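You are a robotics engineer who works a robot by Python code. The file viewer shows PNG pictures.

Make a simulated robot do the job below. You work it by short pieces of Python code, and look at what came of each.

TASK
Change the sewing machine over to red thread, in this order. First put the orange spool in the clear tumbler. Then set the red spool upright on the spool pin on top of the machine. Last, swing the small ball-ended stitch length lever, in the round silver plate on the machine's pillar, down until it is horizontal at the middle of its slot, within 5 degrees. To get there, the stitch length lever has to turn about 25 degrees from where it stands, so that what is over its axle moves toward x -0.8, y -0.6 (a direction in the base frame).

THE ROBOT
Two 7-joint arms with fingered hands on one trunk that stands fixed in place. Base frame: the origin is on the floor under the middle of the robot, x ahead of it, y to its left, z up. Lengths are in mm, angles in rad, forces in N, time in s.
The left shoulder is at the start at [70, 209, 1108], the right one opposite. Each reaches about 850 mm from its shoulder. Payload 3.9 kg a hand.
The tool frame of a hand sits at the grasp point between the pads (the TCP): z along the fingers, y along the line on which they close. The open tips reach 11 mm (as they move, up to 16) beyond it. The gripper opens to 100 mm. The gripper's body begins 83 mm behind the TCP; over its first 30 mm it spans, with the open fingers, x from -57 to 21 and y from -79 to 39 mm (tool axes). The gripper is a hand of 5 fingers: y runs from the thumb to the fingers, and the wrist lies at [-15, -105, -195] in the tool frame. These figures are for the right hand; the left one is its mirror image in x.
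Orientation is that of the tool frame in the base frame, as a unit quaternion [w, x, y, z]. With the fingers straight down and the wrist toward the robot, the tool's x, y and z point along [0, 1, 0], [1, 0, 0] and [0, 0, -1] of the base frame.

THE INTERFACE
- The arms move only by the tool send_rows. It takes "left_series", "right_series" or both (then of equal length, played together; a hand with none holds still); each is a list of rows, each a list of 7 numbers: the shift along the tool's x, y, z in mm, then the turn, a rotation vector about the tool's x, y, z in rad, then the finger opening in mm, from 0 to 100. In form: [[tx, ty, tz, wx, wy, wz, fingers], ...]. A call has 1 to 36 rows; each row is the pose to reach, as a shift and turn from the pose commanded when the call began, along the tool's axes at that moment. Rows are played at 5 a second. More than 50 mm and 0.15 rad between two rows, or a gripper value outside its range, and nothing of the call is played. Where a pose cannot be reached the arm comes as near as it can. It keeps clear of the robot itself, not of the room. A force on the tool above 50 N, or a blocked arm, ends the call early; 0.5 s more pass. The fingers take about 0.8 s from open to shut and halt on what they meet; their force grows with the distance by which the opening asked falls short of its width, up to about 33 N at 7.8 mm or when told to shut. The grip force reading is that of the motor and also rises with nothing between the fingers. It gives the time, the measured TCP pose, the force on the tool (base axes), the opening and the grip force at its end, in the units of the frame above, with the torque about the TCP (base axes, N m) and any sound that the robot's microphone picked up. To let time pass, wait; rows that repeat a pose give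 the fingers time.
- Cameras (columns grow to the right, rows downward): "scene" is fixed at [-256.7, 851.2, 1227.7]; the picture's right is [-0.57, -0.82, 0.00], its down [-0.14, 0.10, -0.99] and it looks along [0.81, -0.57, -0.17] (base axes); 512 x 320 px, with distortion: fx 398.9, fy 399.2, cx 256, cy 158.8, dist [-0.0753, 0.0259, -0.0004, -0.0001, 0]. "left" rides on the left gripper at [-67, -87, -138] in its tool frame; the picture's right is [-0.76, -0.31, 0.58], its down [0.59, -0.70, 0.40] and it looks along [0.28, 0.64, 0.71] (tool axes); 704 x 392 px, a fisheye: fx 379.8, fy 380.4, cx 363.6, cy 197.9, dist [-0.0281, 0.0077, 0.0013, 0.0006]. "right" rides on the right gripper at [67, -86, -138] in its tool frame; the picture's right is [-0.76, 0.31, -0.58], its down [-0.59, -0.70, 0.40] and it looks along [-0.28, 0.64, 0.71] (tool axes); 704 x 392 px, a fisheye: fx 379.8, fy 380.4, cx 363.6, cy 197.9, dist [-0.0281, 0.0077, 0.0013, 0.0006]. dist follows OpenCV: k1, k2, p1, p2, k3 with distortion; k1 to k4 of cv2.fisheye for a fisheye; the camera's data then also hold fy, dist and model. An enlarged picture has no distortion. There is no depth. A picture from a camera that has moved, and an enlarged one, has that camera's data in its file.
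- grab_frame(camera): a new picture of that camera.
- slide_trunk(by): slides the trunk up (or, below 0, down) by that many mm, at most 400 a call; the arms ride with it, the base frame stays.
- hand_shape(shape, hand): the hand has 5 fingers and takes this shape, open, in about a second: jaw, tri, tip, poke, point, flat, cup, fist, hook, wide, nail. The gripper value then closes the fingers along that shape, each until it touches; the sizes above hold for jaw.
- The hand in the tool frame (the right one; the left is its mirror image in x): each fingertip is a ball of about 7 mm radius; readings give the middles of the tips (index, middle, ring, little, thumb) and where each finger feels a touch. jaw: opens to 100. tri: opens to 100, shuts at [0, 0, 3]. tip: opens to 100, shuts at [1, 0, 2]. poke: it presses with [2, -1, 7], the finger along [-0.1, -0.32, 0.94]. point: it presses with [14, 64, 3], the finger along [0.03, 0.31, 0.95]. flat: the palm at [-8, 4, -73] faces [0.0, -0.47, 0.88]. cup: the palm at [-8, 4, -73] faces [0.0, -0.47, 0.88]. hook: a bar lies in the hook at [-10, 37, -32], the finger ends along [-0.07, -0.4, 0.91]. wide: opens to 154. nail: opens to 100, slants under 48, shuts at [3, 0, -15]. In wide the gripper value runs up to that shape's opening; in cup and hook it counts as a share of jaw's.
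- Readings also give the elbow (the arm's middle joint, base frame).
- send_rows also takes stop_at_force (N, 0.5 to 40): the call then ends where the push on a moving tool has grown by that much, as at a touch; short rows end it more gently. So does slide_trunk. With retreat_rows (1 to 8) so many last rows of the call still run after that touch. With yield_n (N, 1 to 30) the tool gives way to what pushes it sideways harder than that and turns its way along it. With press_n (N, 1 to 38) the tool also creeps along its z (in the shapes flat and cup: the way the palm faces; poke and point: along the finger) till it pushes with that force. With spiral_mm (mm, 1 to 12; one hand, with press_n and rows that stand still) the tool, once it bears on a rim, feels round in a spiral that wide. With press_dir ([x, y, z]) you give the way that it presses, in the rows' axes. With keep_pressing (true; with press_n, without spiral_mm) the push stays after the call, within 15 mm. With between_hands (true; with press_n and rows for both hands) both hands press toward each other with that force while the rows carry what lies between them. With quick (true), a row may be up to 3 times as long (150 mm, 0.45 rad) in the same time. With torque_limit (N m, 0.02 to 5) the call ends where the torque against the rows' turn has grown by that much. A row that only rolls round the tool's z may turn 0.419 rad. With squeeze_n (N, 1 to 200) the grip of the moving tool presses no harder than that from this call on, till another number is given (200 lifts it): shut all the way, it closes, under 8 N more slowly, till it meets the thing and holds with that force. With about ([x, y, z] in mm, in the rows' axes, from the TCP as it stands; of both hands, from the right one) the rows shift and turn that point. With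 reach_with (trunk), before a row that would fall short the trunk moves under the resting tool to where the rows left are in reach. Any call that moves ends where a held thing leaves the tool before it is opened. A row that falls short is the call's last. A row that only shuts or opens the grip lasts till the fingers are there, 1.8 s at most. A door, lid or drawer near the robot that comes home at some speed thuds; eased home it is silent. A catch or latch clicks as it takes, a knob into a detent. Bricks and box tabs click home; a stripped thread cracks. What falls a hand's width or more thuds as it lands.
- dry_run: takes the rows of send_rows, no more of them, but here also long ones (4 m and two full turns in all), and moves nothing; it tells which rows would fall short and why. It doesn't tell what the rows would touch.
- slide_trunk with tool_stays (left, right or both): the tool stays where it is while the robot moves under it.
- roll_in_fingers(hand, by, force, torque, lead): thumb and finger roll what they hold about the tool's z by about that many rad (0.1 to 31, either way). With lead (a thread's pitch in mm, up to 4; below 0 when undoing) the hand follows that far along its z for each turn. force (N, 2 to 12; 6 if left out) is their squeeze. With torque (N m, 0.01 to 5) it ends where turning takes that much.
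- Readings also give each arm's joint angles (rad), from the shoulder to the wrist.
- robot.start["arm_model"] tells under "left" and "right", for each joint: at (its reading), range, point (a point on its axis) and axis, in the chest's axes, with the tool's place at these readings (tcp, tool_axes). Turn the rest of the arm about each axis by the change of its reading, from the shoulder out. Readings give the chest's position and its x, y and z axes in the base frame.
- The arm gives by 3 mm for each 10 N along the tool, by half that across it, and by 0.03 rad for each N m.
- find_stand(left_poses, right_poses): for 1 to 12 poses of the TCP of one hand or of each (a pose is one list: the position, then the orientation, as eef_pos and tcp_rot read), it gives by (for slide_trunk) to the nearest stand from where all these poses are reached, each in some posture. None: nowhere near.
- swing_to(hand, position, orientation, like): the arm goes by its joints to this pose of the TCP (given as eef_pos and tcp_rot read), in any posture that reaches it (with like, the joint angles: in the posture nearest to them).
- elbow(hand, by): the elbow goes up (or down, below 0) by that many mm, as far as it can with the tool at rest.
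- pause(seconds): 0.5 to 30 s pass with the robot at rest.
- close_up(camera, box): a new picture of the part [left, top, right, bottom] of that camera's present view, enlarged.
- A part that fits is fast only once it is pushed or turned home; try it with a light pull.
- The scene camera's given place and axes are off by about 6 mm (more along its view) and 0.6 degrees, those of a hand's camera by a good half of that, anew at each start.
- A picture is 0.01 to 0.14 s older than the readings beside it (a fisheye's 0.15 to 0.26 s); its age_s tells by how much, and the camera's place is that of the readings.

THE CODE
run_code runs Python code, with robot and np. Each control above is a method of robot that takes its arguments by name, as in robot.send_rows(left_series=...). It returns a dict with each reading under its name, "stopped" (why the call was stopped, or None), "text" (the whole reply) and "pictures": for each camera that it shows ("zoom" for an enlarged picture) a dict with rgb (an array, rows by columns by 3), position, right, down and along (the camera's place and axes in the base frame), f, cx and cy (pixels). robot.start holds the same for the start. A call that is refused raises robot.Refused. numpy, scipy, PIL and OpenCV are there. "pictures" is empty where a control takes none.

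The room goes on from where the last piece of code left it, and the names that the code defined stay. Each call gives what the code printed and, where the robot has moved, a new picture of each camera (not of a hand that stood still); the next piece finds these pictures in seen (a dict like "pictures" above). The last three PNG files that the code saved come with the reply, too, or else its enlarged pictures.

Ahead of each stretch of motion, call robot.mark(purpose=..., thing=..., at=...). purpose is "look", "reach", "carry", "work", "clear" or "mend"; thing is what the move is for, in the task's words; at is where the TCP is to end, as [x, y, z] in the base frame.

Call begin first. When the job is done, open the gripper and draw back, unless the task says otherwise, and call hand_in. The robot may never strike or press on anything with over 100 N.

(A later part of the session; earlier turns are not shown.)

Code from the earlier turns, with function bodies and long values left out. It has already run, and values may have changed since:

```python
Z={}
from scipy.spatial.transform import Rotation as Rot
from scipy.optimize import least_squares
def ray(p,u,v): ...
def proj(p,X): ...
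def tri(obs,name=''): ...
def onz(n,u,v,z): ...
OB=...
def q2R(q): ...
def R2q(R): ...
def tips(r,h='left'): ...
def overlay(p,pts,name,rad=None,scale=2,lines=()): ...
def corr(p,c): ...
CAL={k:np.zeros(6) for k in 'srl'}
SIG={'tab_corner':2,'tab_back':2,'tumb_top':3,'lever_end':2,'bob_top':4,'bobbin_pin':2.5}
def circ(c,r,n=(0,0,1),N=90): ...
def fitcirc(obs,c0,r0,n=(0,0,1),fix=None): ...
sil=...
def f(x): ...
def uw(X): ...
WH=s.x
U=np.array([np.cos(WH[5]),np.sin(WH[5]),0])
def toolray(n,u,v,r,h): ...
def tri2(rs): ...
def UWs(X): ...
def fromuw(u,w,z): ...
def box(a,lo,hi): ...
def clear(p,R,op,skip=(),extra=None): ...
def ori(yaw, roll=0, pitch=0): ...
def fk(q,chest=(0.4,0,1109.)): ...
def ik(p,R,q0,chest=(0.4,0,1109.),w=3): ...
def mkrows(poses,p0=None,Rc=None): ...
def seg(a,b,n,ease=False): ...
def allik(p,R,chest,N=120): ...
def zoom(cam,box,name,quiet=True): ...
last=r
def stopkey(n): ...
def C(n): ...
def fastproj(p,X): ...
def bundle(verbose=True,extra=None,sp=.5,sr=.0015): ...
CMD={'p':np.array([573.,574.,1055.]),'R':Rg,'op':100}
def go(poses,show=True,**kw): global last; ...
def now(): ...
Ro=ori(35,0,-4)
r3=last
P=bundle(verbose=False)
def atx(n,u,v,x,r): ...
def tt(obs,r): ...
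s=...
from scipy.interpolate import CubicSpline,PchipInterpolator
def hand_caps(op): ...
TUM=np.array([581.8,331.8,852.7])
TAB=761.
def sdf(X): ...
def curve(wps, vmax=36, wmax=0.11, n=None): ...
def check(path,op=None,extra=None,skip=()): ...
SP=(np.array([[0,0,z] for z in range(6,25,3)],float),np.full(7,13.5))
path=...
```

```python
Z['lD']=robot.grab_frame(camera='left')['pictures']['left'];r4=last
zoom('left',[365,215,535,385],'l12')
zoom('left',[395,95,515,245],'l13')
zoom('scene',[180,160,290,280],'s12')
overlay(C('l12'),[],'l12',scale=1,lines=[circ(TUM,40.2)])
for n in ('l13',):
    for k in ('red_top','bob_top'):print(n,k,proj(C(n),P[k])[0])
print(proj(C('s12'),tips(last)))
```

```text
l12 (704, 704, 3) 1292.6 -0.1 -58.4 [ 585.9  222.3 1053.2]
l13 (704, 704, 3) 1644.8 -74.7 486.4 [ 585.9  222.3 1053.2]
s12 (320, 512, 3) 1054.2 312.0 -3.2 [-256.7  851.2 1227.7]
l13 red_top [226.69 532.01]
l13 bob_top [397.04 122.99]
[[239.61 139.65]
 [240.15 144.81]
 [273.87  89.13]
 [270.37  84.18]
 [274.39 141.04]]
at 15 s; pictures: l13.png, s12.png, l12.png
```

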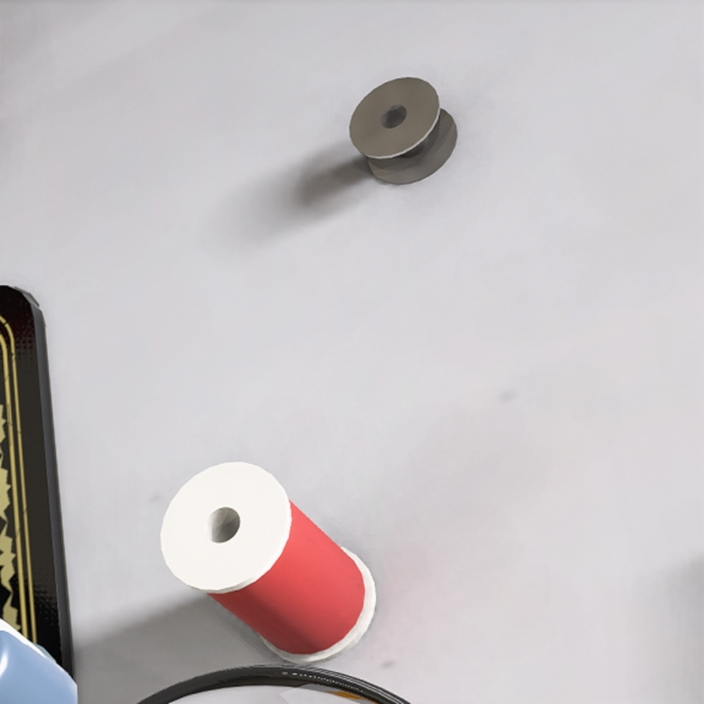

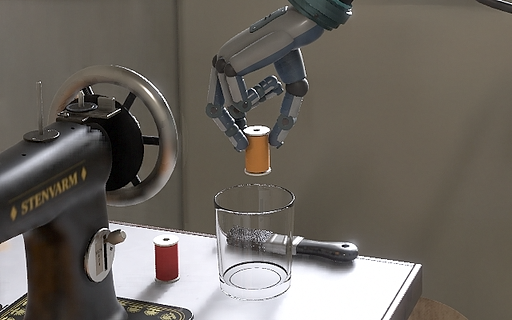

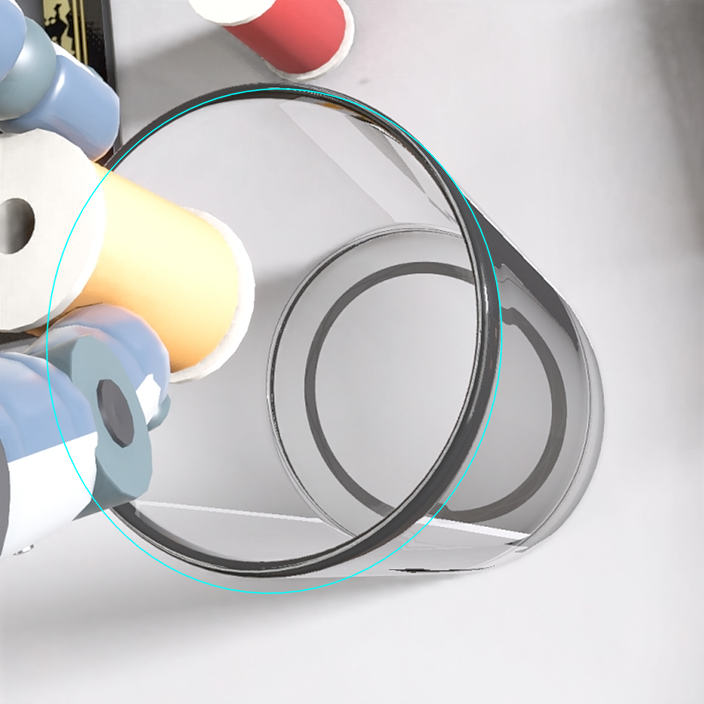

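```python
OB['red_top']+=[('l13',224,525),('s12',166,240)]
OB['bob_top']+=[('l13',394,116)]
OB['pin_top']+=[('lD',122,136)] if 0 else []
OB['brush_hole']+=[('lD',606,381)]
SIG['brush_hole']=2;SIG['bob_top']=2
P=bundle()
rim=fitcirc([('s3',[(202,76),(387,64),(298,34),(290,100)]),('r5',[(203,275),(315,156),(537,365),(435,476)]),('l12',[(290,83),(180,110),(420,140),(500,320),(255,577),(130,530),(430,505)]),('s12',[(214,199),(295,197)])],P['tumb_top'],40)
rim_i=fitcirc([('l12',[(280,97),(180,121),(410,152),(476,320),(255,562),(140,519),(405,492)]),('r5',[(216,275),(530,365)]),('s3',[(207,76),(383,64)])],rim[:3],38)
rt=fitcirc([('s3',[(63,161),(122,159),(93,150)]),('r3',[(405,185),(440,154),(490,200)]),('l3',[(44,407),(100,361),(135,392),(80,437)]),('l13',[(161,535),(235,461),(185,483),(278,481)])],P['red_top'],13)
rb=fitcirc([('s3',[(95,263),(125,249)]),('l3',[(176,463),(160,494),(122,508)]),('r3',[(355,262),(392,304)]),('l13',[(376,595),(355,640),(305,662)])],P['red_top']-[0,0,40],13)
overlay(C('lD'),[],'o1',scale=2,lines=[circ(fromuw(-115.8,0,921.5),70,U),circ(fromuw(-124,0,921.5),61.5,U),circ(fromuw(-137,0,921.5),22,U)])
```

```text
cost 39.908848238947186 189
s [-2.65  0.2  -2.63] [-0.7   3.08  2.75]
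r [-1.64 -3.42  1.89] [ 3.17 -2.69 -0.14]
l [-3.43 -3.22  4.42] [ 6.89 -1.2  -3.07]
l [ 170.5  467.3 1376.6] [ 0.05  0.18 -0.16] [-0.14  1.25  0.58]
l [ 540.3  468.1 1312.2] [-0.13 -0.42  0.28] [ 1.9  -2.42 -6.05]
l [ 541.3  468.2 1193.1] [-0.04  0.12  0.33] [ 0.08 -0.47  0.61]
l [ 545.3  472.3 1131.4] [-0.13 -0.4  -0.46] [0.18 0.48 0.33]
l [ 585.9  222.3 1053.2] [0.15 0.38 0.04] [-1.04  0.38  0.24]
r [ 241.9   98.8 1277.6] [0.15 0.03 0.08] [0.03 0.57 0.57]
r [ 242.5   98.2 1397.1] [-0.21 -0.13 -0.05] [ 0.37 -0.98 -0.59]
or_top [572.1  573.04 996.21] [0.43 0.4  0.47]
pin_top [ 581.23  545.27 1003.49] [0.43 0.4  0.48]
pin_base [581.34 545.06 958.19] [0.47 0.46 0.66]
hole1 [550.22 572.15 953.44] [0.45 0.44 0.5 ]
hole2 [588.79 513.74 956.01] [0.47 0.45 0.53]
bobbin_pin [618.22 492.66 979.  ] [0.58 0.49 0.68]
red_top [648.74 396.19 803.77] [0.73 0.65 0.89]
lever_end [562.07 482.08 859.28] [0.6  0.57 0.75]
screw [582.95 484.59 839.44] [0.59 0.56 0.7 ]
tumb_top [581.09 331.79 852.77] [1.19 0.83 1.42]
tab_corner [523.25 165.84 763.75] [3.59 2.95 3.74]
tab_back [1024.1   519.33  761.12] [5.92 2.16 4.92]
brush_hole [580.01 221.32 777.57] [1.4  1.24 1.55]
bob_top [753.96 421.65 774.35] [1.16 0.84 1.4 ]
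wind_screw [610.67 510.79 962.62] [0.49 0.45 0.55]
plate_c1 [597.56 463.68 962.01] [0.58 0.51 0.69]
plate_c2 [584.08 482.55 961.64] [0.56 0.5  0.69]
pscrew1 [574.76 554.57 957.87] [0.45 0.45 0.62]
pscrew2 [588.06 535.76 957.67] [0.47 0.45 0.67]
[582.45 331.98 852.97  39.83] rms 1.8818836618407215
[582.29 332.28 853.71  37.21] rms 2.4705211514974432
[648.55 396.18 803.86  13.  ] rms 0.7993243801408099
[648.94 395.59 761.55  11.82] rms 2.2408282868022833
at 15 s; pictures: o1.png
```

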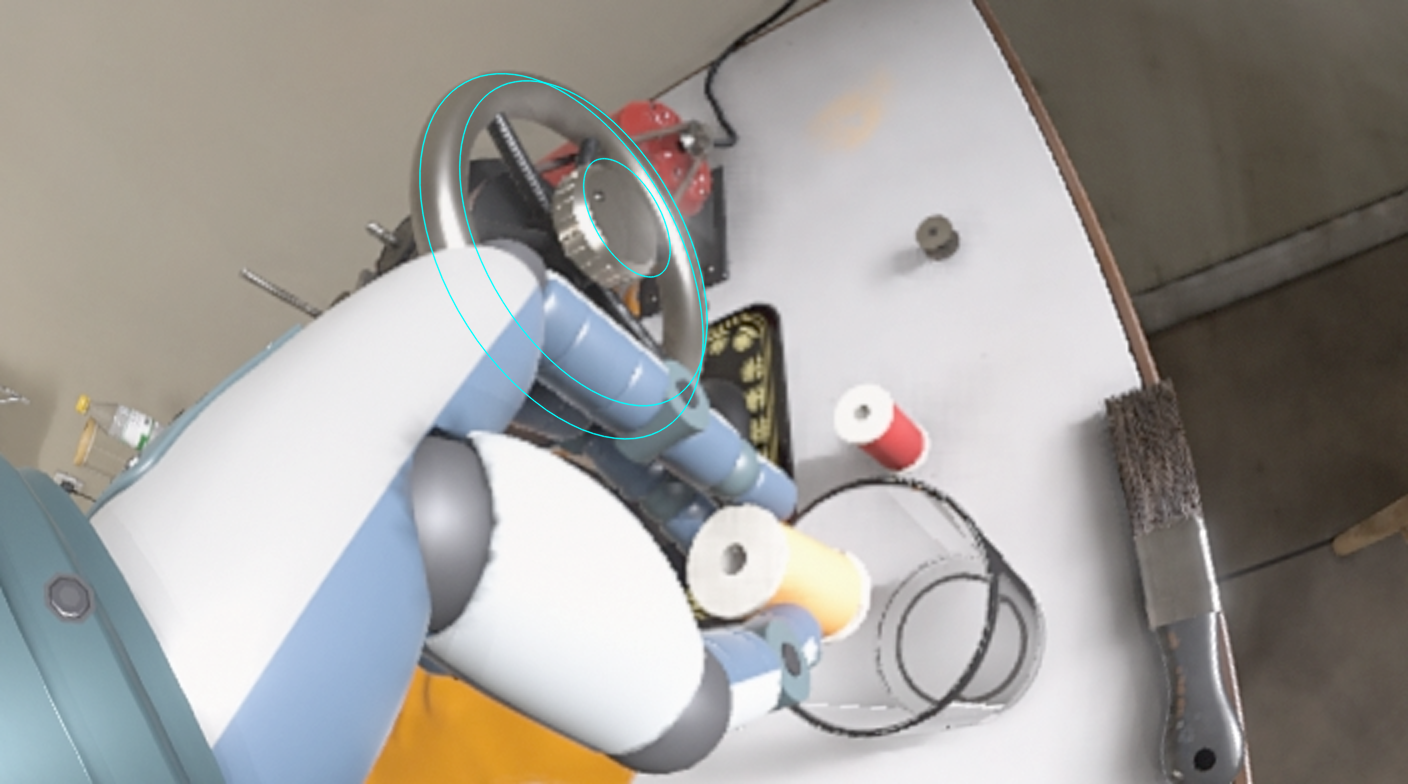

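```python
TUM=np.array([582.3,332.2,853.2])
pt=np.array([582.3,332.2,850.])+ori(55)@[0,-0.7,0]+[0.3,0.4,0]
path=seg(now(),(pt,ori(55),0),7,ease=True)
r=go(path)
zoom('scene',[190,190,280,280],'s13')
```

```text
t: 17.4
left_eef_pos: [582.6, 331.0, 849.0]
left_tcp_rot: [0.0, 0.301, 0.954, -0.002]
left_ft_force: [0.4, -0.3, 0.3]
left_torque: [-0.02, 0.0, 0.0]
left_opening: 16.6
left_grasp_force: 7.1
left_shape: tri
left_fingertips: [[-9.4, 15.5, 4.1], [8.9, 13.8, 3.4], [23.2, -19.9, -55.8], [32.1, -17.0, -63.0], [-0.3, -19.0, 2.8]]
left_touch: [[-7.3, 10.0, 3.7], [6.6, 9.8, 4.4], -, -, [-0.5, -12.7, 2.3]]
left_joint angles: [2.51, 0.749, 0.497, 1.756, -1.229, -1.454, 2.154]
left_elbow: [221.7, 392.1, 1149.2]
left joints allow a turn about the tool's z of: [3.142, -1.396]
chest position: [-0.5, -0.2, 988.1]
stopped None | err [ 0.4  -1.03 -1.  ] [-3.81  1.2  -0.39]
s13 (320, 512, 3) 1403.6 330.5 -110.0 [-256.7  851.2 1227.7]
at 17 s; pictures: scene, left, s13.png
```

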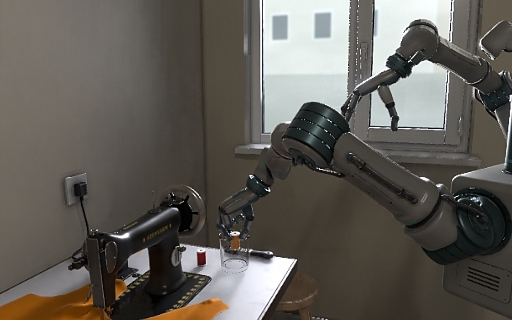

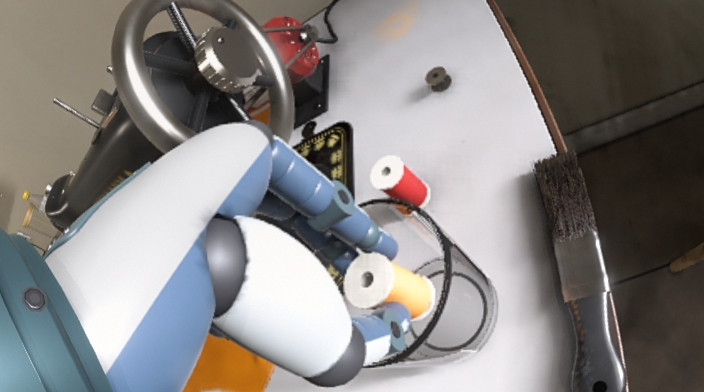

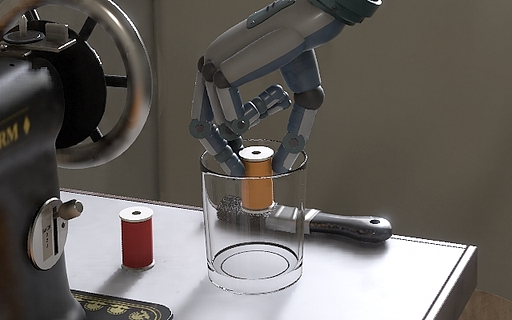

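```python
zoom('left',[345,130,475,260],'l14');r5_=last
r=go([(CMD['p'],CMD['R'],31)]*2)
zoom('scene',[190,190,280,280],'s14')
```

```text
l14 (704, 704, 3) 1974.6 98.2 367.8 [589.7 221.9 987.2]
t: 18.9
left_eef_pos: [582.5, 331.1, 849.4]
left_tcp_rot: [0.0, 0.301, 0.954, -0.002]
left_ft_force: [0.7, 0.6, -0.1]
left_mean force: [0.09, 0.35, 0.19]
left_torque: [-0.03, 0.0, 0.01]
left_opening: 30.1
left_grasp_force: 0.0
left_shape: tri
left_fingertips: [[-9.2, 23.4, 2.8], [8.9, 22.4, 3.1], [23.5, -17.4, -42.7], [31.9, -15.3, -51.0], [0.6, -23.8, 2.8]]
left_touch: [-, -, -, -, [0.0, -35.7, -1.1]]
left_joint angles: [2.51, 0.749, 0.497, 1.756, -1.229, -1.454, 2.152]
left_elbow: [221.7, 392.1, 1149.2]
left joints allow a turn about the tool's z of: [3.142, -1.396]
chest position: [-0.6, -0.3, 988.2]
stopped None | err [ 0.3  -0.93 -0.6 ] [-3.81  1.2  -0.39]
s14 (320, 512, 3) 1403.6 330.5 -110.0 [-256.7  851.2 1227.7]
at 19 s; pictures: scene, left, l14.png, s14.png
```

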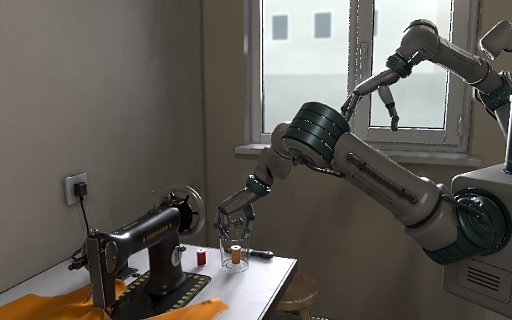

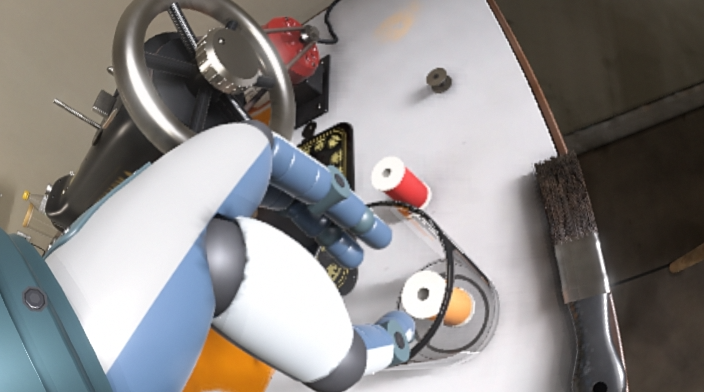

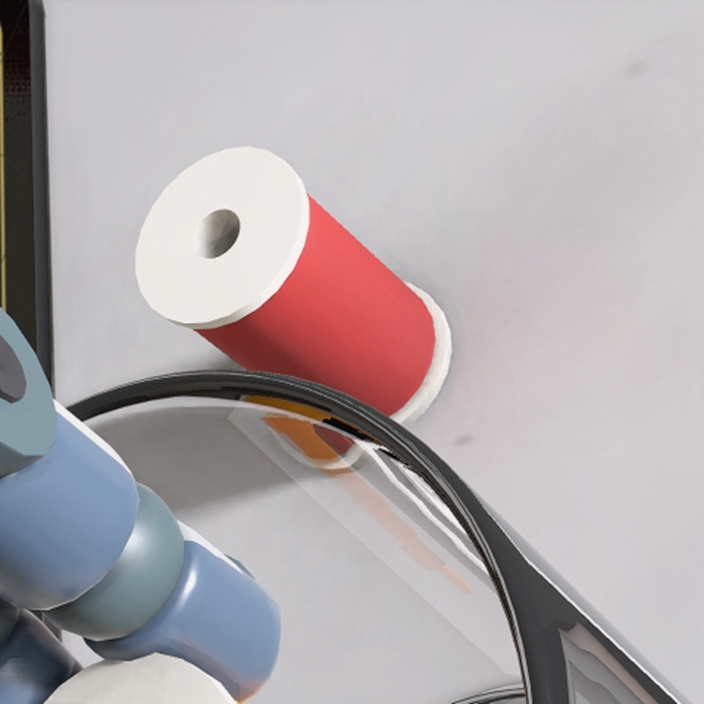

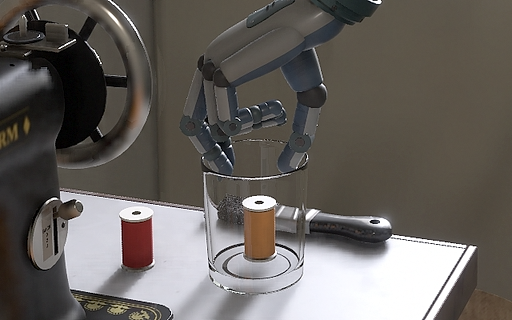

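```python
OB['red_top']+=[('l14',217.5,233.5)]
P=bundle(verbose=False);RED=P['red_top'];print(RED,P['pin_top'])
TUM=np.array([582.0,331.4,853.2])
_hc=hand_caps
def hand_caps(op):
    yt=23.3+(op-31)*0.48
    iD=(-9,yt+5,-11.5);iP=(-9,yt+14,-35.5)
    mD=(9,yt+9,-11);mP=(8,min(yt+24,61),-33.5)
    tM=(-2,-41-(yt-18)*.3,-50);tI=(0,-yt-11.5,-15)
    caps=[((-12.5,31,-78.5),iP,10),(iP,iD,8.5),(iD,(-9,yt,3),7.2),((5,33,-80),mP,10),(mP,mD,8.5),(mD,(9,yt,3.5),7.2),
     ((23,30,-78),(26,36,-35),10),((26,36,-35),(23.5,-18,-43),8),((46,22,-78),(45,14,-43),11),((45,14,-43),(32.5,-17,-52),8),
     ((-8,-27,-92),tM,14),(tM,tI,9),(np.add(tI,(-4,0,0)),np.add(tI,(4,0,0)),8.5),(tI,(0,-yt-3.5,2),8),
     ((-10,28,-82),(-5,-35,-120),13),((44,20,-82),(42,-35,-115),13),((15,28,-82),(15,-35,-120),15),
     ((15,-62,-138),(15,-105,-195),46),((-67,-87,-138),(-50,-90,-160),24)]
    pts=[];rad=[]
    for a,b,r in caps:
        a=np.array(a,float);b=np.array(b,float);n=int(np.linalg.norm(b-a)/4)+2
        for s in np.linspace(0,1,n):pts.append(a+(b-a)*s);rad.append(r)
    return np.array(pts),np.array(rad)
res=[]
for pitch in (0,4,8):
  for roll in (20,24,28,32,36,40):
    for yaw in range(42,76,3):
        R=ori(yaw,roll,pitch);p=RED-[0,0,14]-R@[0,0,3.5]
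        c=clear(p,R,34);k=min(c,key=c.get)
        wr=p+R@[15,-105,-195]
        res.append((c[k],k,yaw,roll,pitch,round(float(np.linalg.norm(wr-[70,209,988]))),c['wheel'],c['hub'],c['tumbler']))
for pitch in (0,4,8):
  for lim in (595,605,615):
    for x in sorted([x for x in res if x[5]<lim and x[4]==pitch],reverse=True)[:2]:print(x)
```

```text
[649.19 396.2  803.82] [ 581.33  545.31 1003.53]
(10.2, 'tumbler', 51, 32, 0, 587, 10.3, 16.0, 10.2)
(9.4, 'tumbler', 48, 36, 0, 589, 14.6, 22.5, 9.4)
(11.6, 'tumbler', 54, 36, 0, 604, 13.6, 20.3, 11.6)
(10.5, 'tumbler', 51, 36, 0, 596, 14.0, 21.4, 10.5)
(12.8, 'tumbler', 57, 36, 0, 612, 13.1, 19.2, 12.8)
(12.1, 'tumbler', 54, 40, 0, 613, 17.5, 25.8, 12.1)
(10.1, 'tumbler', 54, 32, 4, 587, 11.5, 17.2, 10.1)
(9.5, 'tumbler', 51, 36, 4, 589, 15.4, 23.1, 9.5)
(11.3, 'wheel', 60, 32, 4, 603, 11.3, 15.9, 12.4)
(11.2, 'tumbler', 57, 32, 4, 595, 11.4, 16.5, 11.2)
(13.1, 'tumbler', 60, 36, 4, 613, 14.7, 20.5, 13.1)
(11.8, 'tumbler', 57, 36, 4, 605, 14.9, 21.3, 11.8)
(10.6, 'wheel', 63, 28, 8, 594, 10.6, 15.6, 12.2)
(10.3, 'wheel', 60, 28, 8, 586, 10.3, 15.8, 10.9)
(11.6, 'tumbler', 60, 32, 8, 597, 13.5, 19.2, 11.6)
(11.0, 'tumbler', 57, 36, 8, 600, 16.8, 24.2, 11.0)
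(13.9, 'wheel', 66, 32, 8, 613, 13.9, 18.5, 14.5)
(13.0, 'tumbler', 63, 32, 8, 605, 13.7, 18.8, 13.0)
at 19 s; pictures: none, as the robot has not moved
```

```python
_sdf=sdf
REDON=True
def sdf(X):
    d=_sdf(X)
    if REDON: d['red']=box(np.stack([np.linalg.norm(X[:,:2]-RED[:2],axis=1),X[:,2]],1),[-99,750],[13.1,RED[2]])
    return d
YAW,ROLL=53,31
Rr=ori(YAW,ROLL,0);pr=RED-[0,0,14]-Rr@[0,0,3.5]+ori(YAW)@[0,0.3,0]
print(pr,clear(pr,Rr,34))
X0=ori(YAW)[:,0];Y0=ori(YAW)[:,1]
for h in (10,20,30,45,60,75,90):
    best=[]
    for dx in range(-40,11,4):
        for dy in range(-30,21,4):
            c=clear(pr+X0*dx+Y0*dy+[0,0,h],Rr,34);best.append((min(c['wheel'],c['hub'],c['tumbler'],c['red']*2.5)-0.05*np.hypot(dx,dy),dx,dy,c['wheel'],c['hub'],c['tumbler'],c['red']))
    c=clear(pr+[0,0,h],Rr,34)
    print(h,max(best)[1:],'straight',c['wheel'],c['hub'],c['tumbler'],c['red'])
```

```text
[650.81 395.35 792.82] {'wheel': 9.1, 'hub': 14.1, 'arm': 60.9, 'pillar': 53.5, 'winder': 86.1, 'bed': 31.1, 'pin': 154.5, 'tumbler': 11.0, 'table': 17.4, 'red': 5.9}
10 (-40, 10, 42.2, 40.8, 40.9, 23.4) straight 7.1 9.3 11.0 5.9
20 (-40, 6, 44.6, 37.6, 38.0, 26.0) straight 8.4 5.7 11.0 6.1
30 (-40, 2, 48.3, 34.9, 35.2, 28.4) straight 11.4 2.3 11.0 10.5
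45 (-40, -2, 50.1, 33.2, 32.5, 37.2) straight 11.4 -2.3 11.0 22.7
60 (-40, -2, 50.1, 33.1, 34.9, 50.0) straight 11.4 -5.6 15.2 36.6
75 (-40, -6, 51.3, 34.3, 33.9, 61.4) straight 11.4 -5.6 20.6 51.1
90 (-40, -14, 53.8, 37.4, 36.2, 73.2) straight 11.4 -2.0 29.8 65.8
at 19 s; pictures: none, as the robot has not moved
```

```python
zt=Rr[:,2]
path=curve([now(),(CMD['p']+[1,1,26],ori(55),31),(np.array([625.,345,895]),ori(52,12),34),(pr-zt*75+[0,0,5],ori(YAW,ROLL-3),35),(pr-zt*30,Rr,35),(pr,Rr,35)],vmax=26,wmax=.1)
check(path)
q=np.array(last['left_joint angles'])
for p,R,o in path[::3]+path[-1:]:
    q,e=ik(p,R,q,(0,0,988),w=2);print(q,round(e,1),fk(q,(0,0,988))[2][3].round())
```

```text
[582. 332. 858.] step 8 0.00 31 tumbler 3.5
[583. 333. 871.] step 14 0.00 31 tumbler 11.1
[587. 334. 882.] step 12 0.02 31 wheel 19.6
[606. 339. 892.] step 21 0.10 33 wheel 17.5
[626. 345. 895.] step 21 0.10 34 wheel 20.5
[647. 353. 890.] step 23 0.10 34 hub 24.4
[669. 362. 879.] step 26 0.10 35 hub 25.8
[681. 371. 865.] step 20 0.07 35 hub 28.7
[678. 377. 848.] step 19 0.04 35 hub 23.0
[667. 384. 826.] step 25 0.02 35 hub 17.2
[659. 389. 809.] step 20 0.00 35 red 7.2
[654. 393. 798.] step 13 0.00 35 red 5.6
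[651. 395. 793.] step 6 0.00 35 red 6.4
every row is in reach
left fingertips at the last pose, as now bent (base frame): [[669.0, 410.0, 785.0], [657.0, 420.0, 794.0], [642.0, 381.0, 841.0], [640.0, 385.0, 853.0], [635.0, 377.0, 790.0]]
[ 2.53  0.75  0.5   1.75 -1.21 -1.47  2.15] 0.0 [ 219.  394. 1153.]
[ 2.46  0.65  0.56  1.55 -1.08 -1.58  1.97] 0.0 [ 239.  371. 1158.]
[ 2.07  0.35  0.64  0.87 -0.93 -1.78  1.65] 0.1 [ 324.  291. 1100.]
[ 1.92  0.3   0.61  0.74 -0.96 -1.78  1.59] 0.0 [ 342.  279. 1060.]
[ 1.94  0.37  0.58  0.89 -1.01 -1.71  1.66] 0.0 [ 335.  298. 1063.]
[ 1.94  0.37  0.58  0.89 -1.01 -1.71  1.66] 0.0 [ 335.  298. 1063.]
at 19 s; pictures: scene
```

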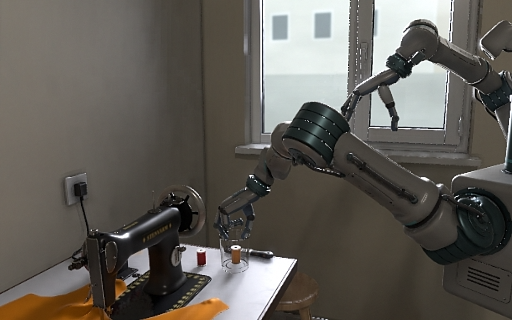

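```python
path=curve([now(),(CMD['p']+[1,1,26],ori(55),31),(np.array([625.,345,895]),ori(52,12),35),(pr-zt*75+[0,0,5],ori(YAW,ROLL-3),36),(pr-zt*32,Rr,36)],vmax=26,wmax=.1)
robot.mark(purpose='reach',thing='red spool',at=[float(x) for x in pr])
r=go(path)
Z['lE']=robot.grab_frame(camera='left')['pictures']['left'];r6_=last
zoom('left',[335,200,505,370],'l15')
zoom('scene',[160,190,260,280],'s15')
print(proj(C('l15'),RED),proj(C('s15'),RED))
overlay(C('s15'),tips(last),'s15',7,scale=2)
```

```text
t: 21.5
left_eef_pos: [663.3, 384.8, 820.1]
left_tcp_rot: [-0.253, 0.307, 0.913, 0.086]
left_ft_force: [0.2, -0.3, 1.1]
left_torque: [-0.03, 0.04, 0.01]
left_opening: 33.2
left_grasp_force: 0.1
left_shape: tri
left_fingertips: [[-9.4, 25.3, 3.9], [8.6, 24.9, 4.5], [23.0, -17.5, -41.2], [34.1, -15.4, -49.3], [-0.7, -24.1, 3.1]]
left_joint angles: [1.929, 0.305, 0.578, 0.768, -0.944, -1.761, 1.597]
left_elbow: [338.6, 280.1, 1062.1]
left joints allow a turn about the tool's z of: [1.396, -0.349]
chest position: [-0.7, -0.4, 987.8]
stopped None | err [-0.68 -0.63 -0.15] [ 1.45 -0.89 -3.45]
l15 (704, 704, 3) 1372.6 115.4 -7.5 [715.  237.9 902.3]
s15 (320, 512, 3) 1397.1 418.9 -109.2 [-256.7  851.2 1227.7]
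[[206.46 377.18]] [[225.01 212.  ]]
at 21 s; pictures: scene, left, l15.png, s15.png
```

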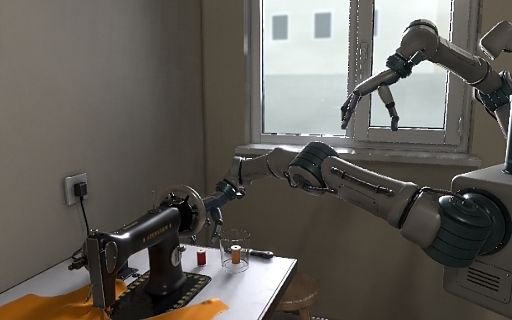

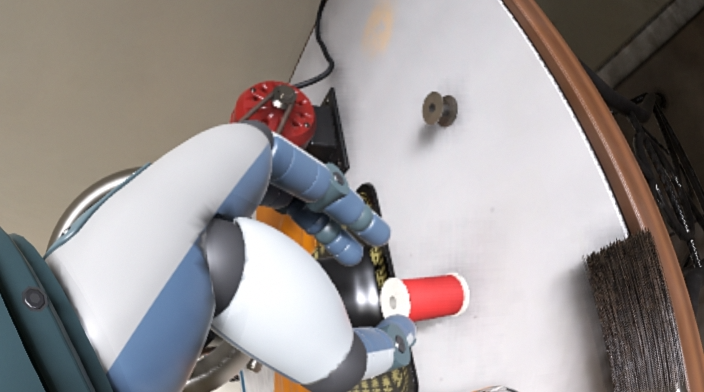

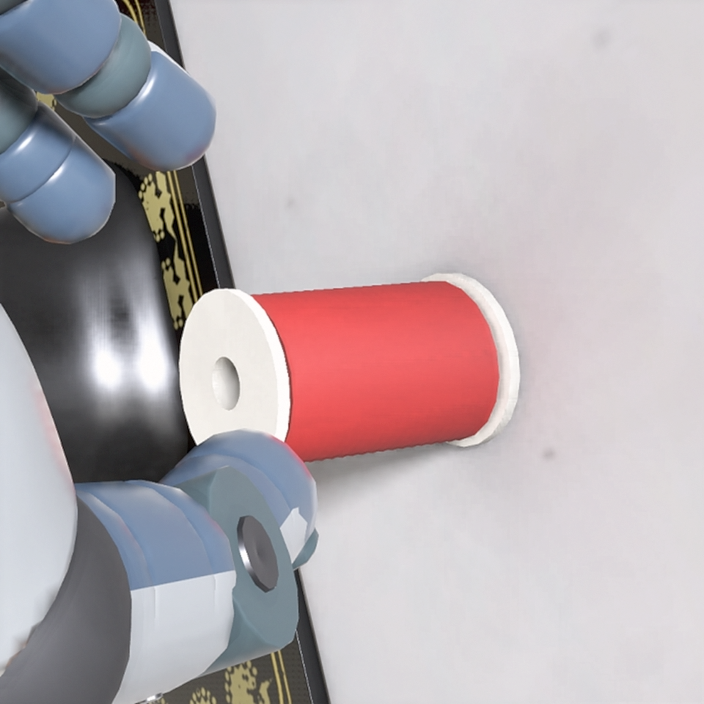

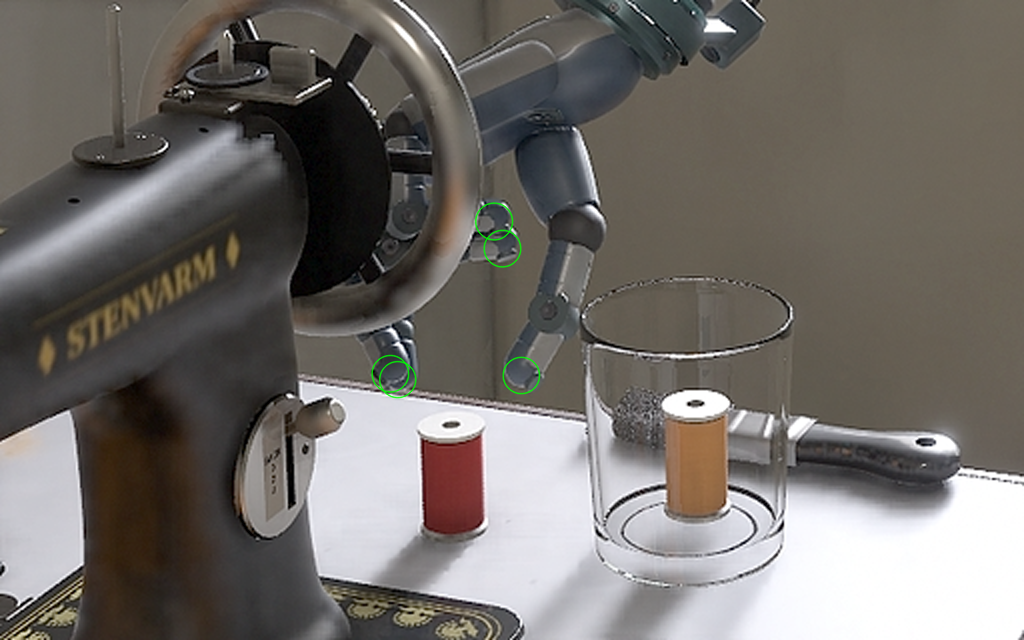

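```python
OB['red_top']+=[('l15',225.5,383),('s15',225.5,212)]
zoom('left',[390,60,490,160],'l16')
print(proj(C('l16'),P['bob_top']))
zoom('scene',[196,228,238,262],'s16')
overlay(C('s16'),tips(last),'o1',7,scale=2)
```

```text
l16 (704, 704, 3) 2362.4 -162.1 940.3 [715.  237.9 902.3]
[[247.11 341.65]]
s16 (320, 512, 3) 3697.2 619.2 -642.4 [-256.7  851.2 1227.7]
at 21 s; pictures: l16.png, s16.png, o1.png
```

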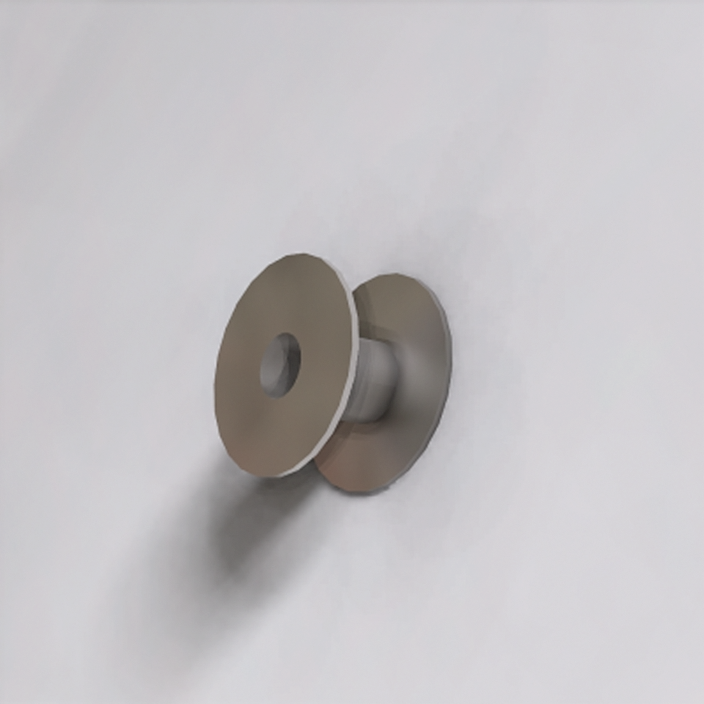

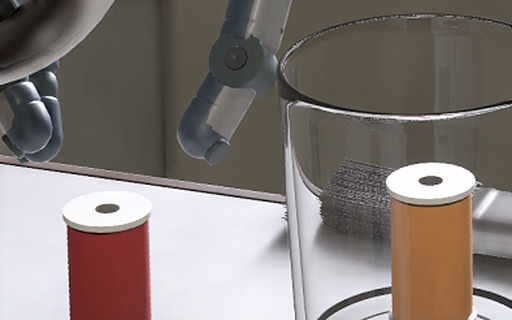

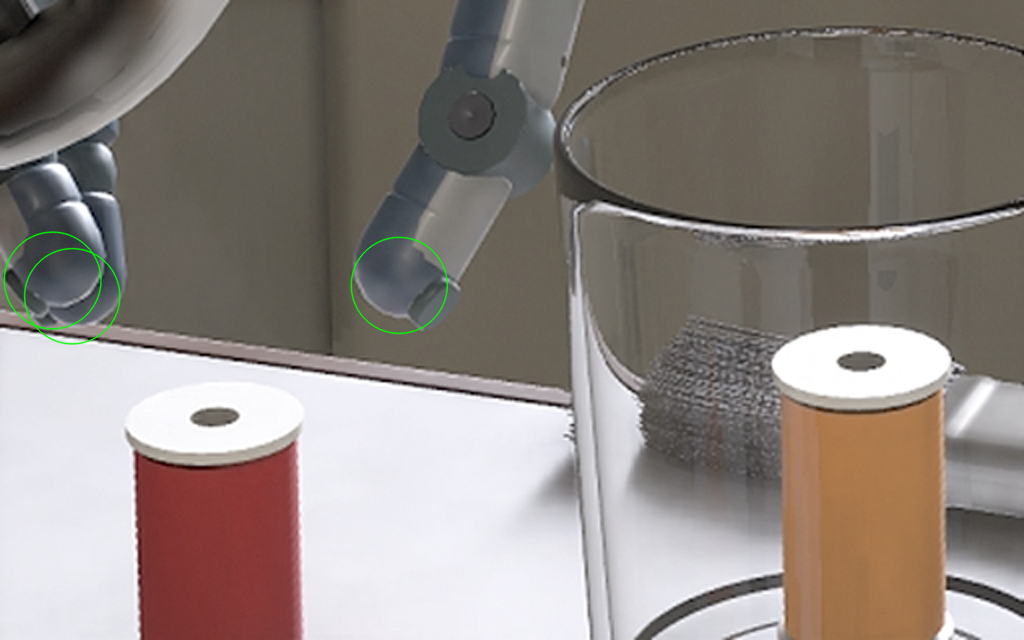

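```python
def C0(n): return corr(Z[n],CAL[n[0]])
def relpoint(lobs,sobs,tipobs,r):
    # point in the frame of the present pose reading; the scene camera is shifted so that the fingertips fit
    cs=C0(sobs[0]);tl=tips(r)
    sh=np.mean([np.array(uv)-proj(cs,tl[i])[0] for i,uv in tipobs],0)
    print('scene shift px',sh)
    return tri([(C0(lobs[0]),lobs[1],lobs[2]),(cs,sobs[1]-sh[0],sobs[2]-sh[1])],'rel')
Xr=relpoint(('l15',225.5,383),('s16',107,208.5),[(4,(200,135.5)),(1,(28.5,131)),(0,(39,140))],last)
print(RED,Xr-RED)
cl=C0('l15')
# size check: flange radius 13.1 gives the distance along the ray
def fit1(n,pts,c0,r,nrm=(0,0,1)):
    cam=C0(n)
    def f(x):
        uv=proj(cam,circ(x,r,nrm,1500));out=[]
        for p in pts:
            i=np.linalg.norm(uv-p,axis=1).argmin();t=uv[(i+1)%1499]-uv[i-1];t/=np.linalg.norm(t);e=np.array(p)-uv[i];out.append(t[0]*e[1]-t[1]*e[0])
        return out
    s=least_squares(f,c0,diff_step=1e-4);print(s.x,s.fun);return s.x
overlay(cl,[],'o1',scale=1,lines=[circ(Xr,13.1),circ(Xr-[0,0,43],13.1),circ(Xr-[0,0,41],13.1)])
```

```text
scene shift px [ 2.31 -7.69]
rel [648.53 396.45 801.1 ] res [0.7, 0.7]
[649.19 396.2  803.82] [-0.66  0.25 -2.71]
at 21 s; pictures: o1.png
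```

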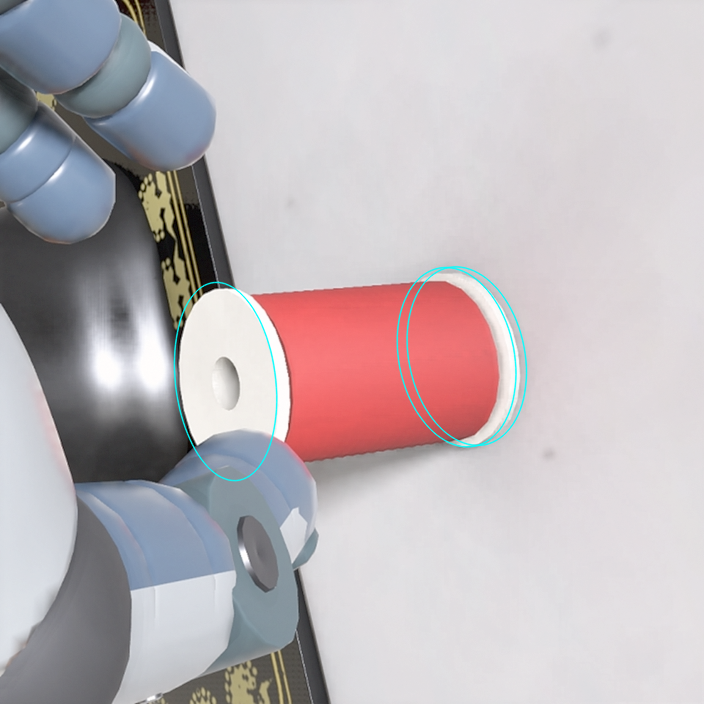

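```python
Xr=np.array([648.4,396.1,801.0])
pr=Xr-[0,0,14]-Rr@[-0.5,-0.3,3.8]+[0.6,0.6,0.1]
print(pr)
r=go(seg(now(),(pr,Rr,36),5,ease=True))
zoom('left',[325,190,495,360],'l17')
zoom('scene',[182,232,230,272],'s17')
print(proj(C0('l17'),Xr),proj(C0('s17'),RED))
overlay(C0('s17'),tips(last),'s17',7,scale=2)
```

```text
[650.4  396.02 790.61]
t: 22.9
left_eef_pos: [650.6, 395.8, 791.0]
left_tcp_rot: [-0.254, 0.307, 0.913, 0.085]
left_ft_force: [0.2, 0.2, 0.5]
left_torque: [-0.02, 0.0, 0.01]
left_opening: 33.2
left_grasp_force: 0.0
left_shape: tri
left_fingertips: [[-9.4, 25.3, 3.9], [8.6, 24.9, 4.5], [23.0, -17.5, -41.2], [34.1, -15.4, -49.3], [-0.7, -24.1, 3.1]]
left_joint angles: [1.948, 0.356, 0.534, 0.895, -0.986, -1.684, 1.646]
left_elbow: [334.7, 295.3, 1064.5]
left joints allow a turn about the tool's z of: [1.396, -0.349]
chest position: [-0.6, -0.3, 987.8]
stopped None | err [ 0.2  -0.22  0.39] [ 0.24  1.55 -2.78]
l17 (704, 704, 3) 1404.4 155.5 30.6 [700.8 249.8 873.3]
s17 (320, 512, 3) 3131.9 651.3 -575.9 [-256.7  851.2 1227.7]
[[113.41 371.58]] [[216.66 144.13]]
at 23 s; pictures: scene, left, l17.png, s17.png
```

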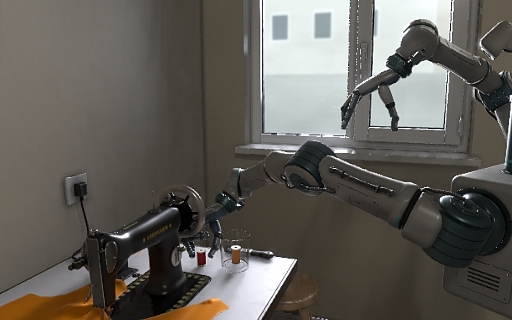

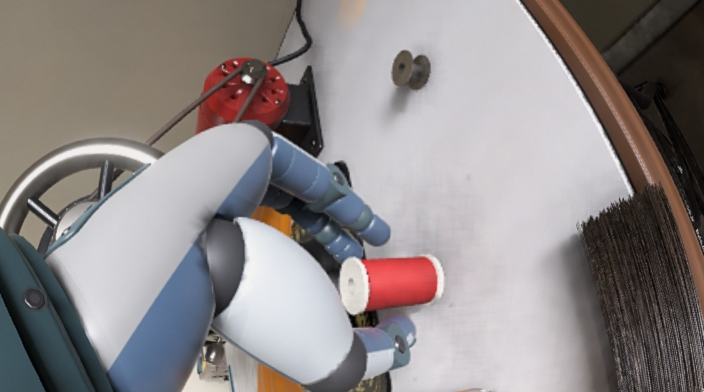

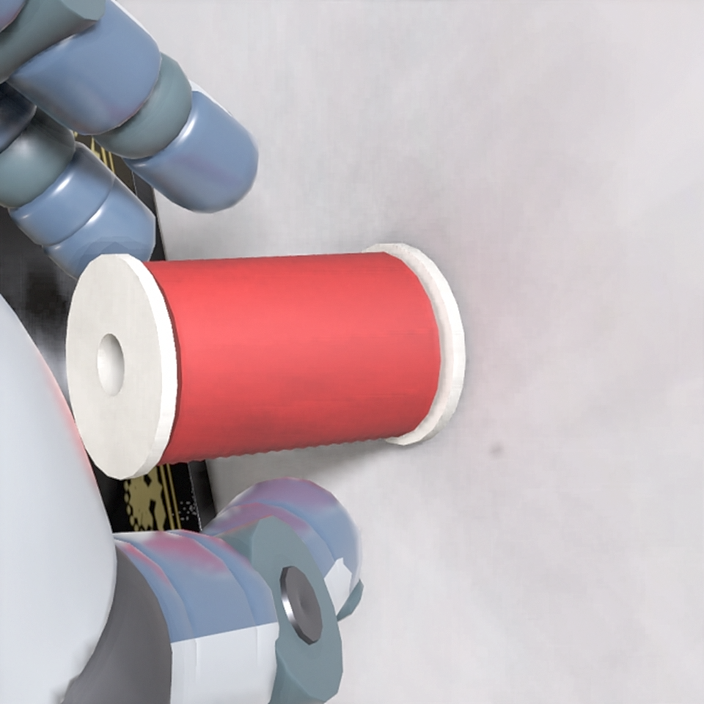

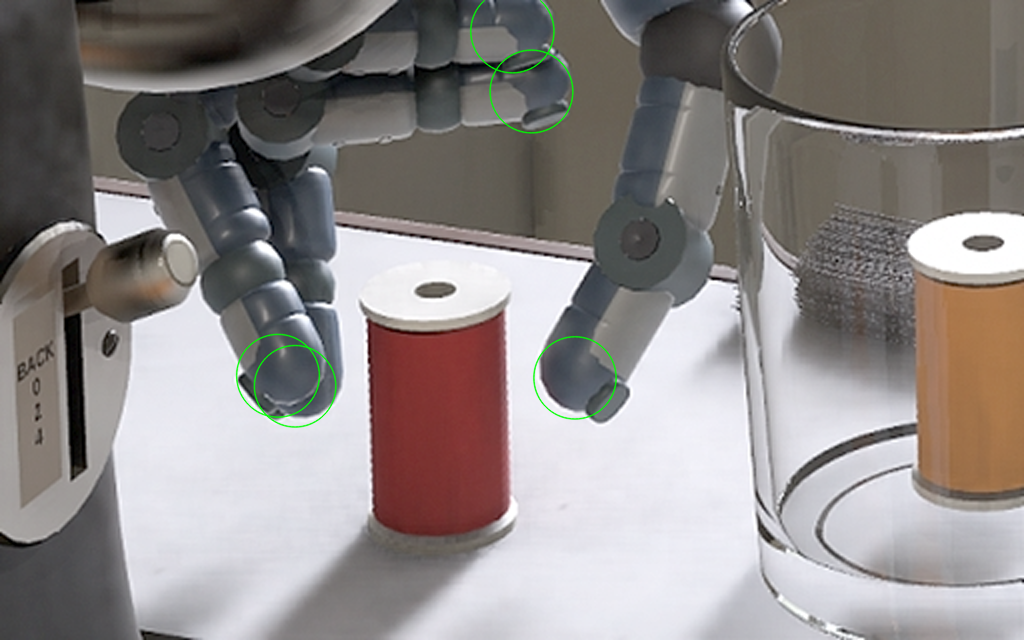

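```python
r7=last
r=go([(CMD['p'],CMD['R'],0)],squeeze_n=7)
zoom('left',[325,190,495,360],'l18')
zoom('scene',[182,232,230,272],'s18')
r8=last
```

```text
t: 24.0
left_eef_pos: [650.7, 395.6, 791.3]
left_tcp_rot: [-0.254, 0.307, 0.913, 0.085]
left_ft_force: [0.1, -0.8, 0.3]
left_mean force: [-0.06, 0.19, 0.13]
left_torque: [-0.01, 0.0, 0.02]
left_opening: 18.3
left_grasp_force: 4.5
left_shape: tri
left_fingertips: [[-8.7, 14.1, 3.7], [8.3, 15.5, 4.1], [23.0, -17.5, -41.2], [32.9, -16.0, -48.7], [-0.3, -20.0, 3.6]]
left_touch: [[-7.6, 8.6, 4.5], [6.7, 10.6, 3.8], -, -, [1.4, -14.4, 3.6]]
left_joint angles: [1.948, 0.354, 0.534, 0.895, -0.986, -1.684, 1.644]
left_elbow: [337.0, 296.7, 1066.3]
left joints allow a turn about the tool's z of: [1.396, -0.349]
chest position: [-0.6, -0.3, 987.8]
stopped None | err [ 0.3  -0.42  0.69] [ 0.24  1.55 -2.78]
l18 (704, 704, 3) 1404.4 155.5 30.6 [700.8 249.5 873.5]
s18 (320, 512, 3) 3131.9 651.3 -575.9 [-256.7  851.2 1227.7]
at 24 s; pictures: scene, left, l18.png, s18.png
```

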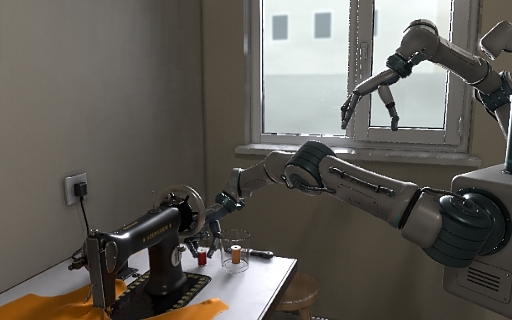

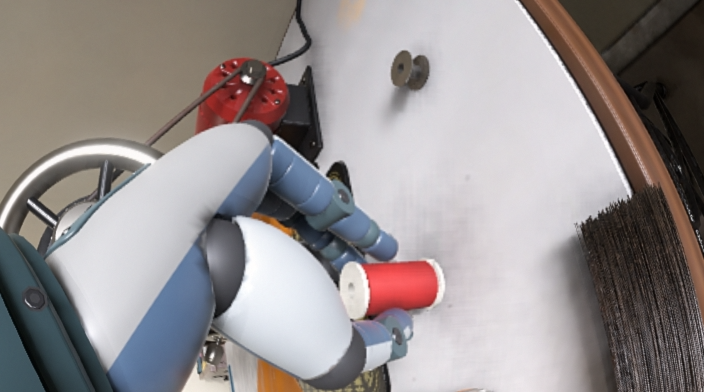

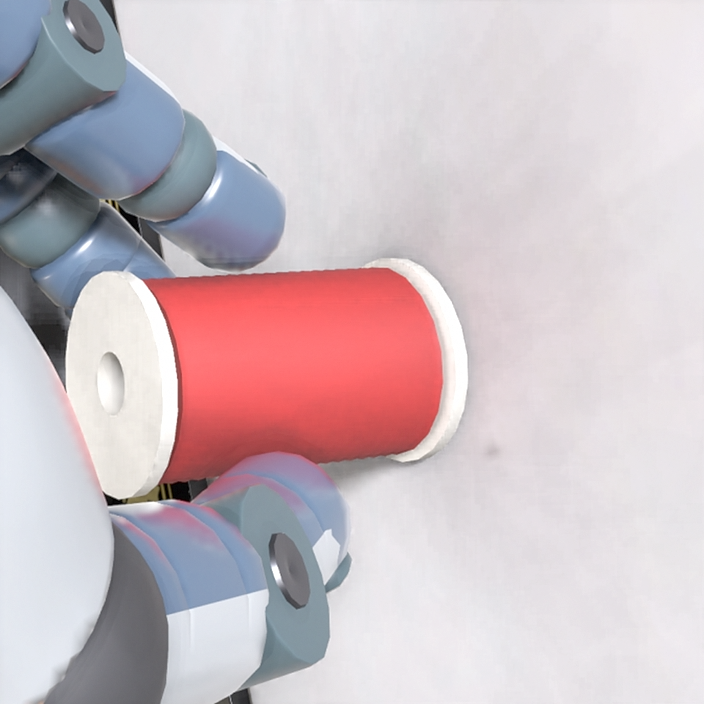

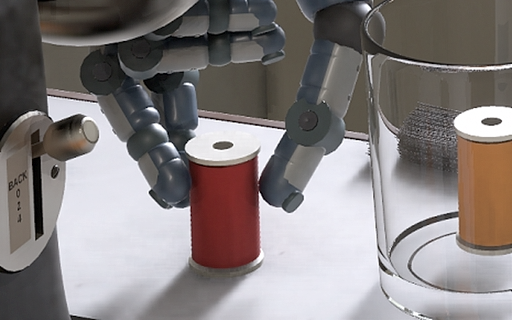

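```python
REDON=False
axis_t=Rr.T@[0,0,-1.]      # spool axis (top to bottom) in the tool frame
top_t=np.array([-0.5,-1.8,3.8])-axis_t*14
SP=(np.array([top_t+axis_t*s+13*(np.cos(a)*np.array([0,1,0])+np.sin(a)*np.cross(axis_t,[0,1,0])) for s in (0,20,42) for a in np.linspace(0,6.28,12)]),np.full(36,0.5))
PIN=P['pin_top'].copy()
Rp=ori(35,ROLL,0)
ph=PIN+[0,0,16]-Rp@(top_t+axis_t*42)
print(ph)
path=curve([now(),(CMD['p']-zt*22+[0,0,4],Rr,0),(CMD['p']-zt*62+[-4,-4,14],ori(YAW-3,ROLL),0),(np.array([640.,362,940]),ori(43,ROLL),0),(np.array([595.,400,1030]),ori(38,ROLL),0),(np.array([578.,480,1064]),Rp,0),(ph,Rp,0)],vmax=32)
check(path,22,SP)
```

```text
[ 583.68  545.09 1051.04]
[654. 394. 798.] step 8 0.00 0 table 5.1
[659. 389. 813.] step 17 0.00 0 hub 14.1
[668. 380. 836.] step 26 0.02 0 hub 17.6
[672. 372. 863.] step 28 0.04 0 hub 26.2
[664. 367. 891.] step 29 0.04 0 hub 29.5
[651. 363. 918.] step 31 0.04 0 hub 32.8
[638. 362. 945.] step 30 0.04 0 hub 34.7
[625. 367. 972.] step 31 0.03 0 wheel 28.3
[611. 379. 999.] step 32 0.02 0 wheel 23.2
[ 599.  393. 1022.] step 29 0.02 0 wheel 25.4
[ 591.  410. 1039.] step 25 0.02 0 wheel 33.5
[ 583.  437. 1053.] step 31 0.02 0 winder 44.1
[ 579.  467. 1063.] step 32 0.02 0 winder 50.3
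[ 578.  495. 1063.] step 28 0.00 0 pin 44.8
[ 580.  520. 1060.] step 25 0.00 0 pin 26.3
[ 582.  537. 1054.] step 18 0.00 0 pin 19.1
[ 584.  545. 1051.] step 9 0.00 0 pin 18.6
every row is in reach
left fingertips at the last pose, as now bent (base frame): [[598.0, 549.0, 1043.0], [590.0, 562.0, 1052.0], [571.0, 534.0, 1098.0], [569.0, 538.0, 1110.0], [566.0, 535.0, 1048.0]]
at 24 s; pictures: scene
```

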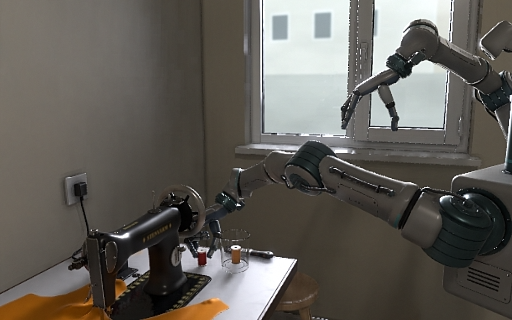

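```python
ph=PIN+[0,0,12]-Rp@(top_t+axis_t*42)
path=curve([now(),(CMD['p']-zt*22+[0,0,4],Rr,0),(CMD['p']-zt*62+[-4,-4,14],ori(YAW-3,ROLL),0),(np.array([640.,362,940]),ori(43,ROLL),0),(np.array([595.,400,1030]),ori(38,ROLL),0),(np.array([578.,480,1062]),Rp,0),(ph,Rp,0)],vmax=32)
robot.mark(purpose='carry',thing='red spool',at=[float(x) for x in ph-[0,0,57]])
r=go(path)
r9=last
zoom('left',[330,200,540,380],'l19')
zoom('scene',[122,158,190,214],'s19')
print(proj(C0('l19'),[PIN,P['pin_base']]),proj(C0('s19'),[PIN,P['pin_base']]))
```

```text
t: 27.9
left_eef_pos: [585.9, 546.1, 1048.0]
left_tcp_rot: [-0.239, 0.443, 0.856, 0.122]
left_ft_force: [0.4, 0.0, 0.2]
left_torque: [-0.01, 0.03, 0.01]
left_opening: 17.0
left_grasp_force: 7.2
left_shape: tri
left_fingertips: [[-8.4, 13.4, 4.2], [8.3, 15.5, 4.1], [23.1, -18.8, -55.0], [32.0, -17.2, -63.0], [0.7, -19.5, 3.0]]
left_touch: [[-5.7, 8.6, 5.1], [6.6, 10.0, 2.9], -, -, [2.4, -14.3, 4.3]]
left_joint angles: [2.506, 0.764, 0.623, 1.044, -1.173, -1.733, 0.967]
left_elbow: [219.3, 396.6, 1151.2]
left joints allow a turn about the tool's z of: [0.873, -1.222]
chest position: [0.5, -0.8, 990.6]
stopped None | err [2.22 1.01 0.96] [-0.03  3.51  5.6 ]
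l19 (704, 704, 3) 1077.0 104.3 40.1 [ 588.9  391.5 1130.1]
s19 (320, 512, 3) 2259.1 826.3 4.2 [-256.7  851.2 1227.7]
[[358.65 288.48]
 [541.3  271.99]] [[240.39 187.81]
 [246.17 298.36]]
at 28 s; pictures: scene, left, l19.png, s19.png
```

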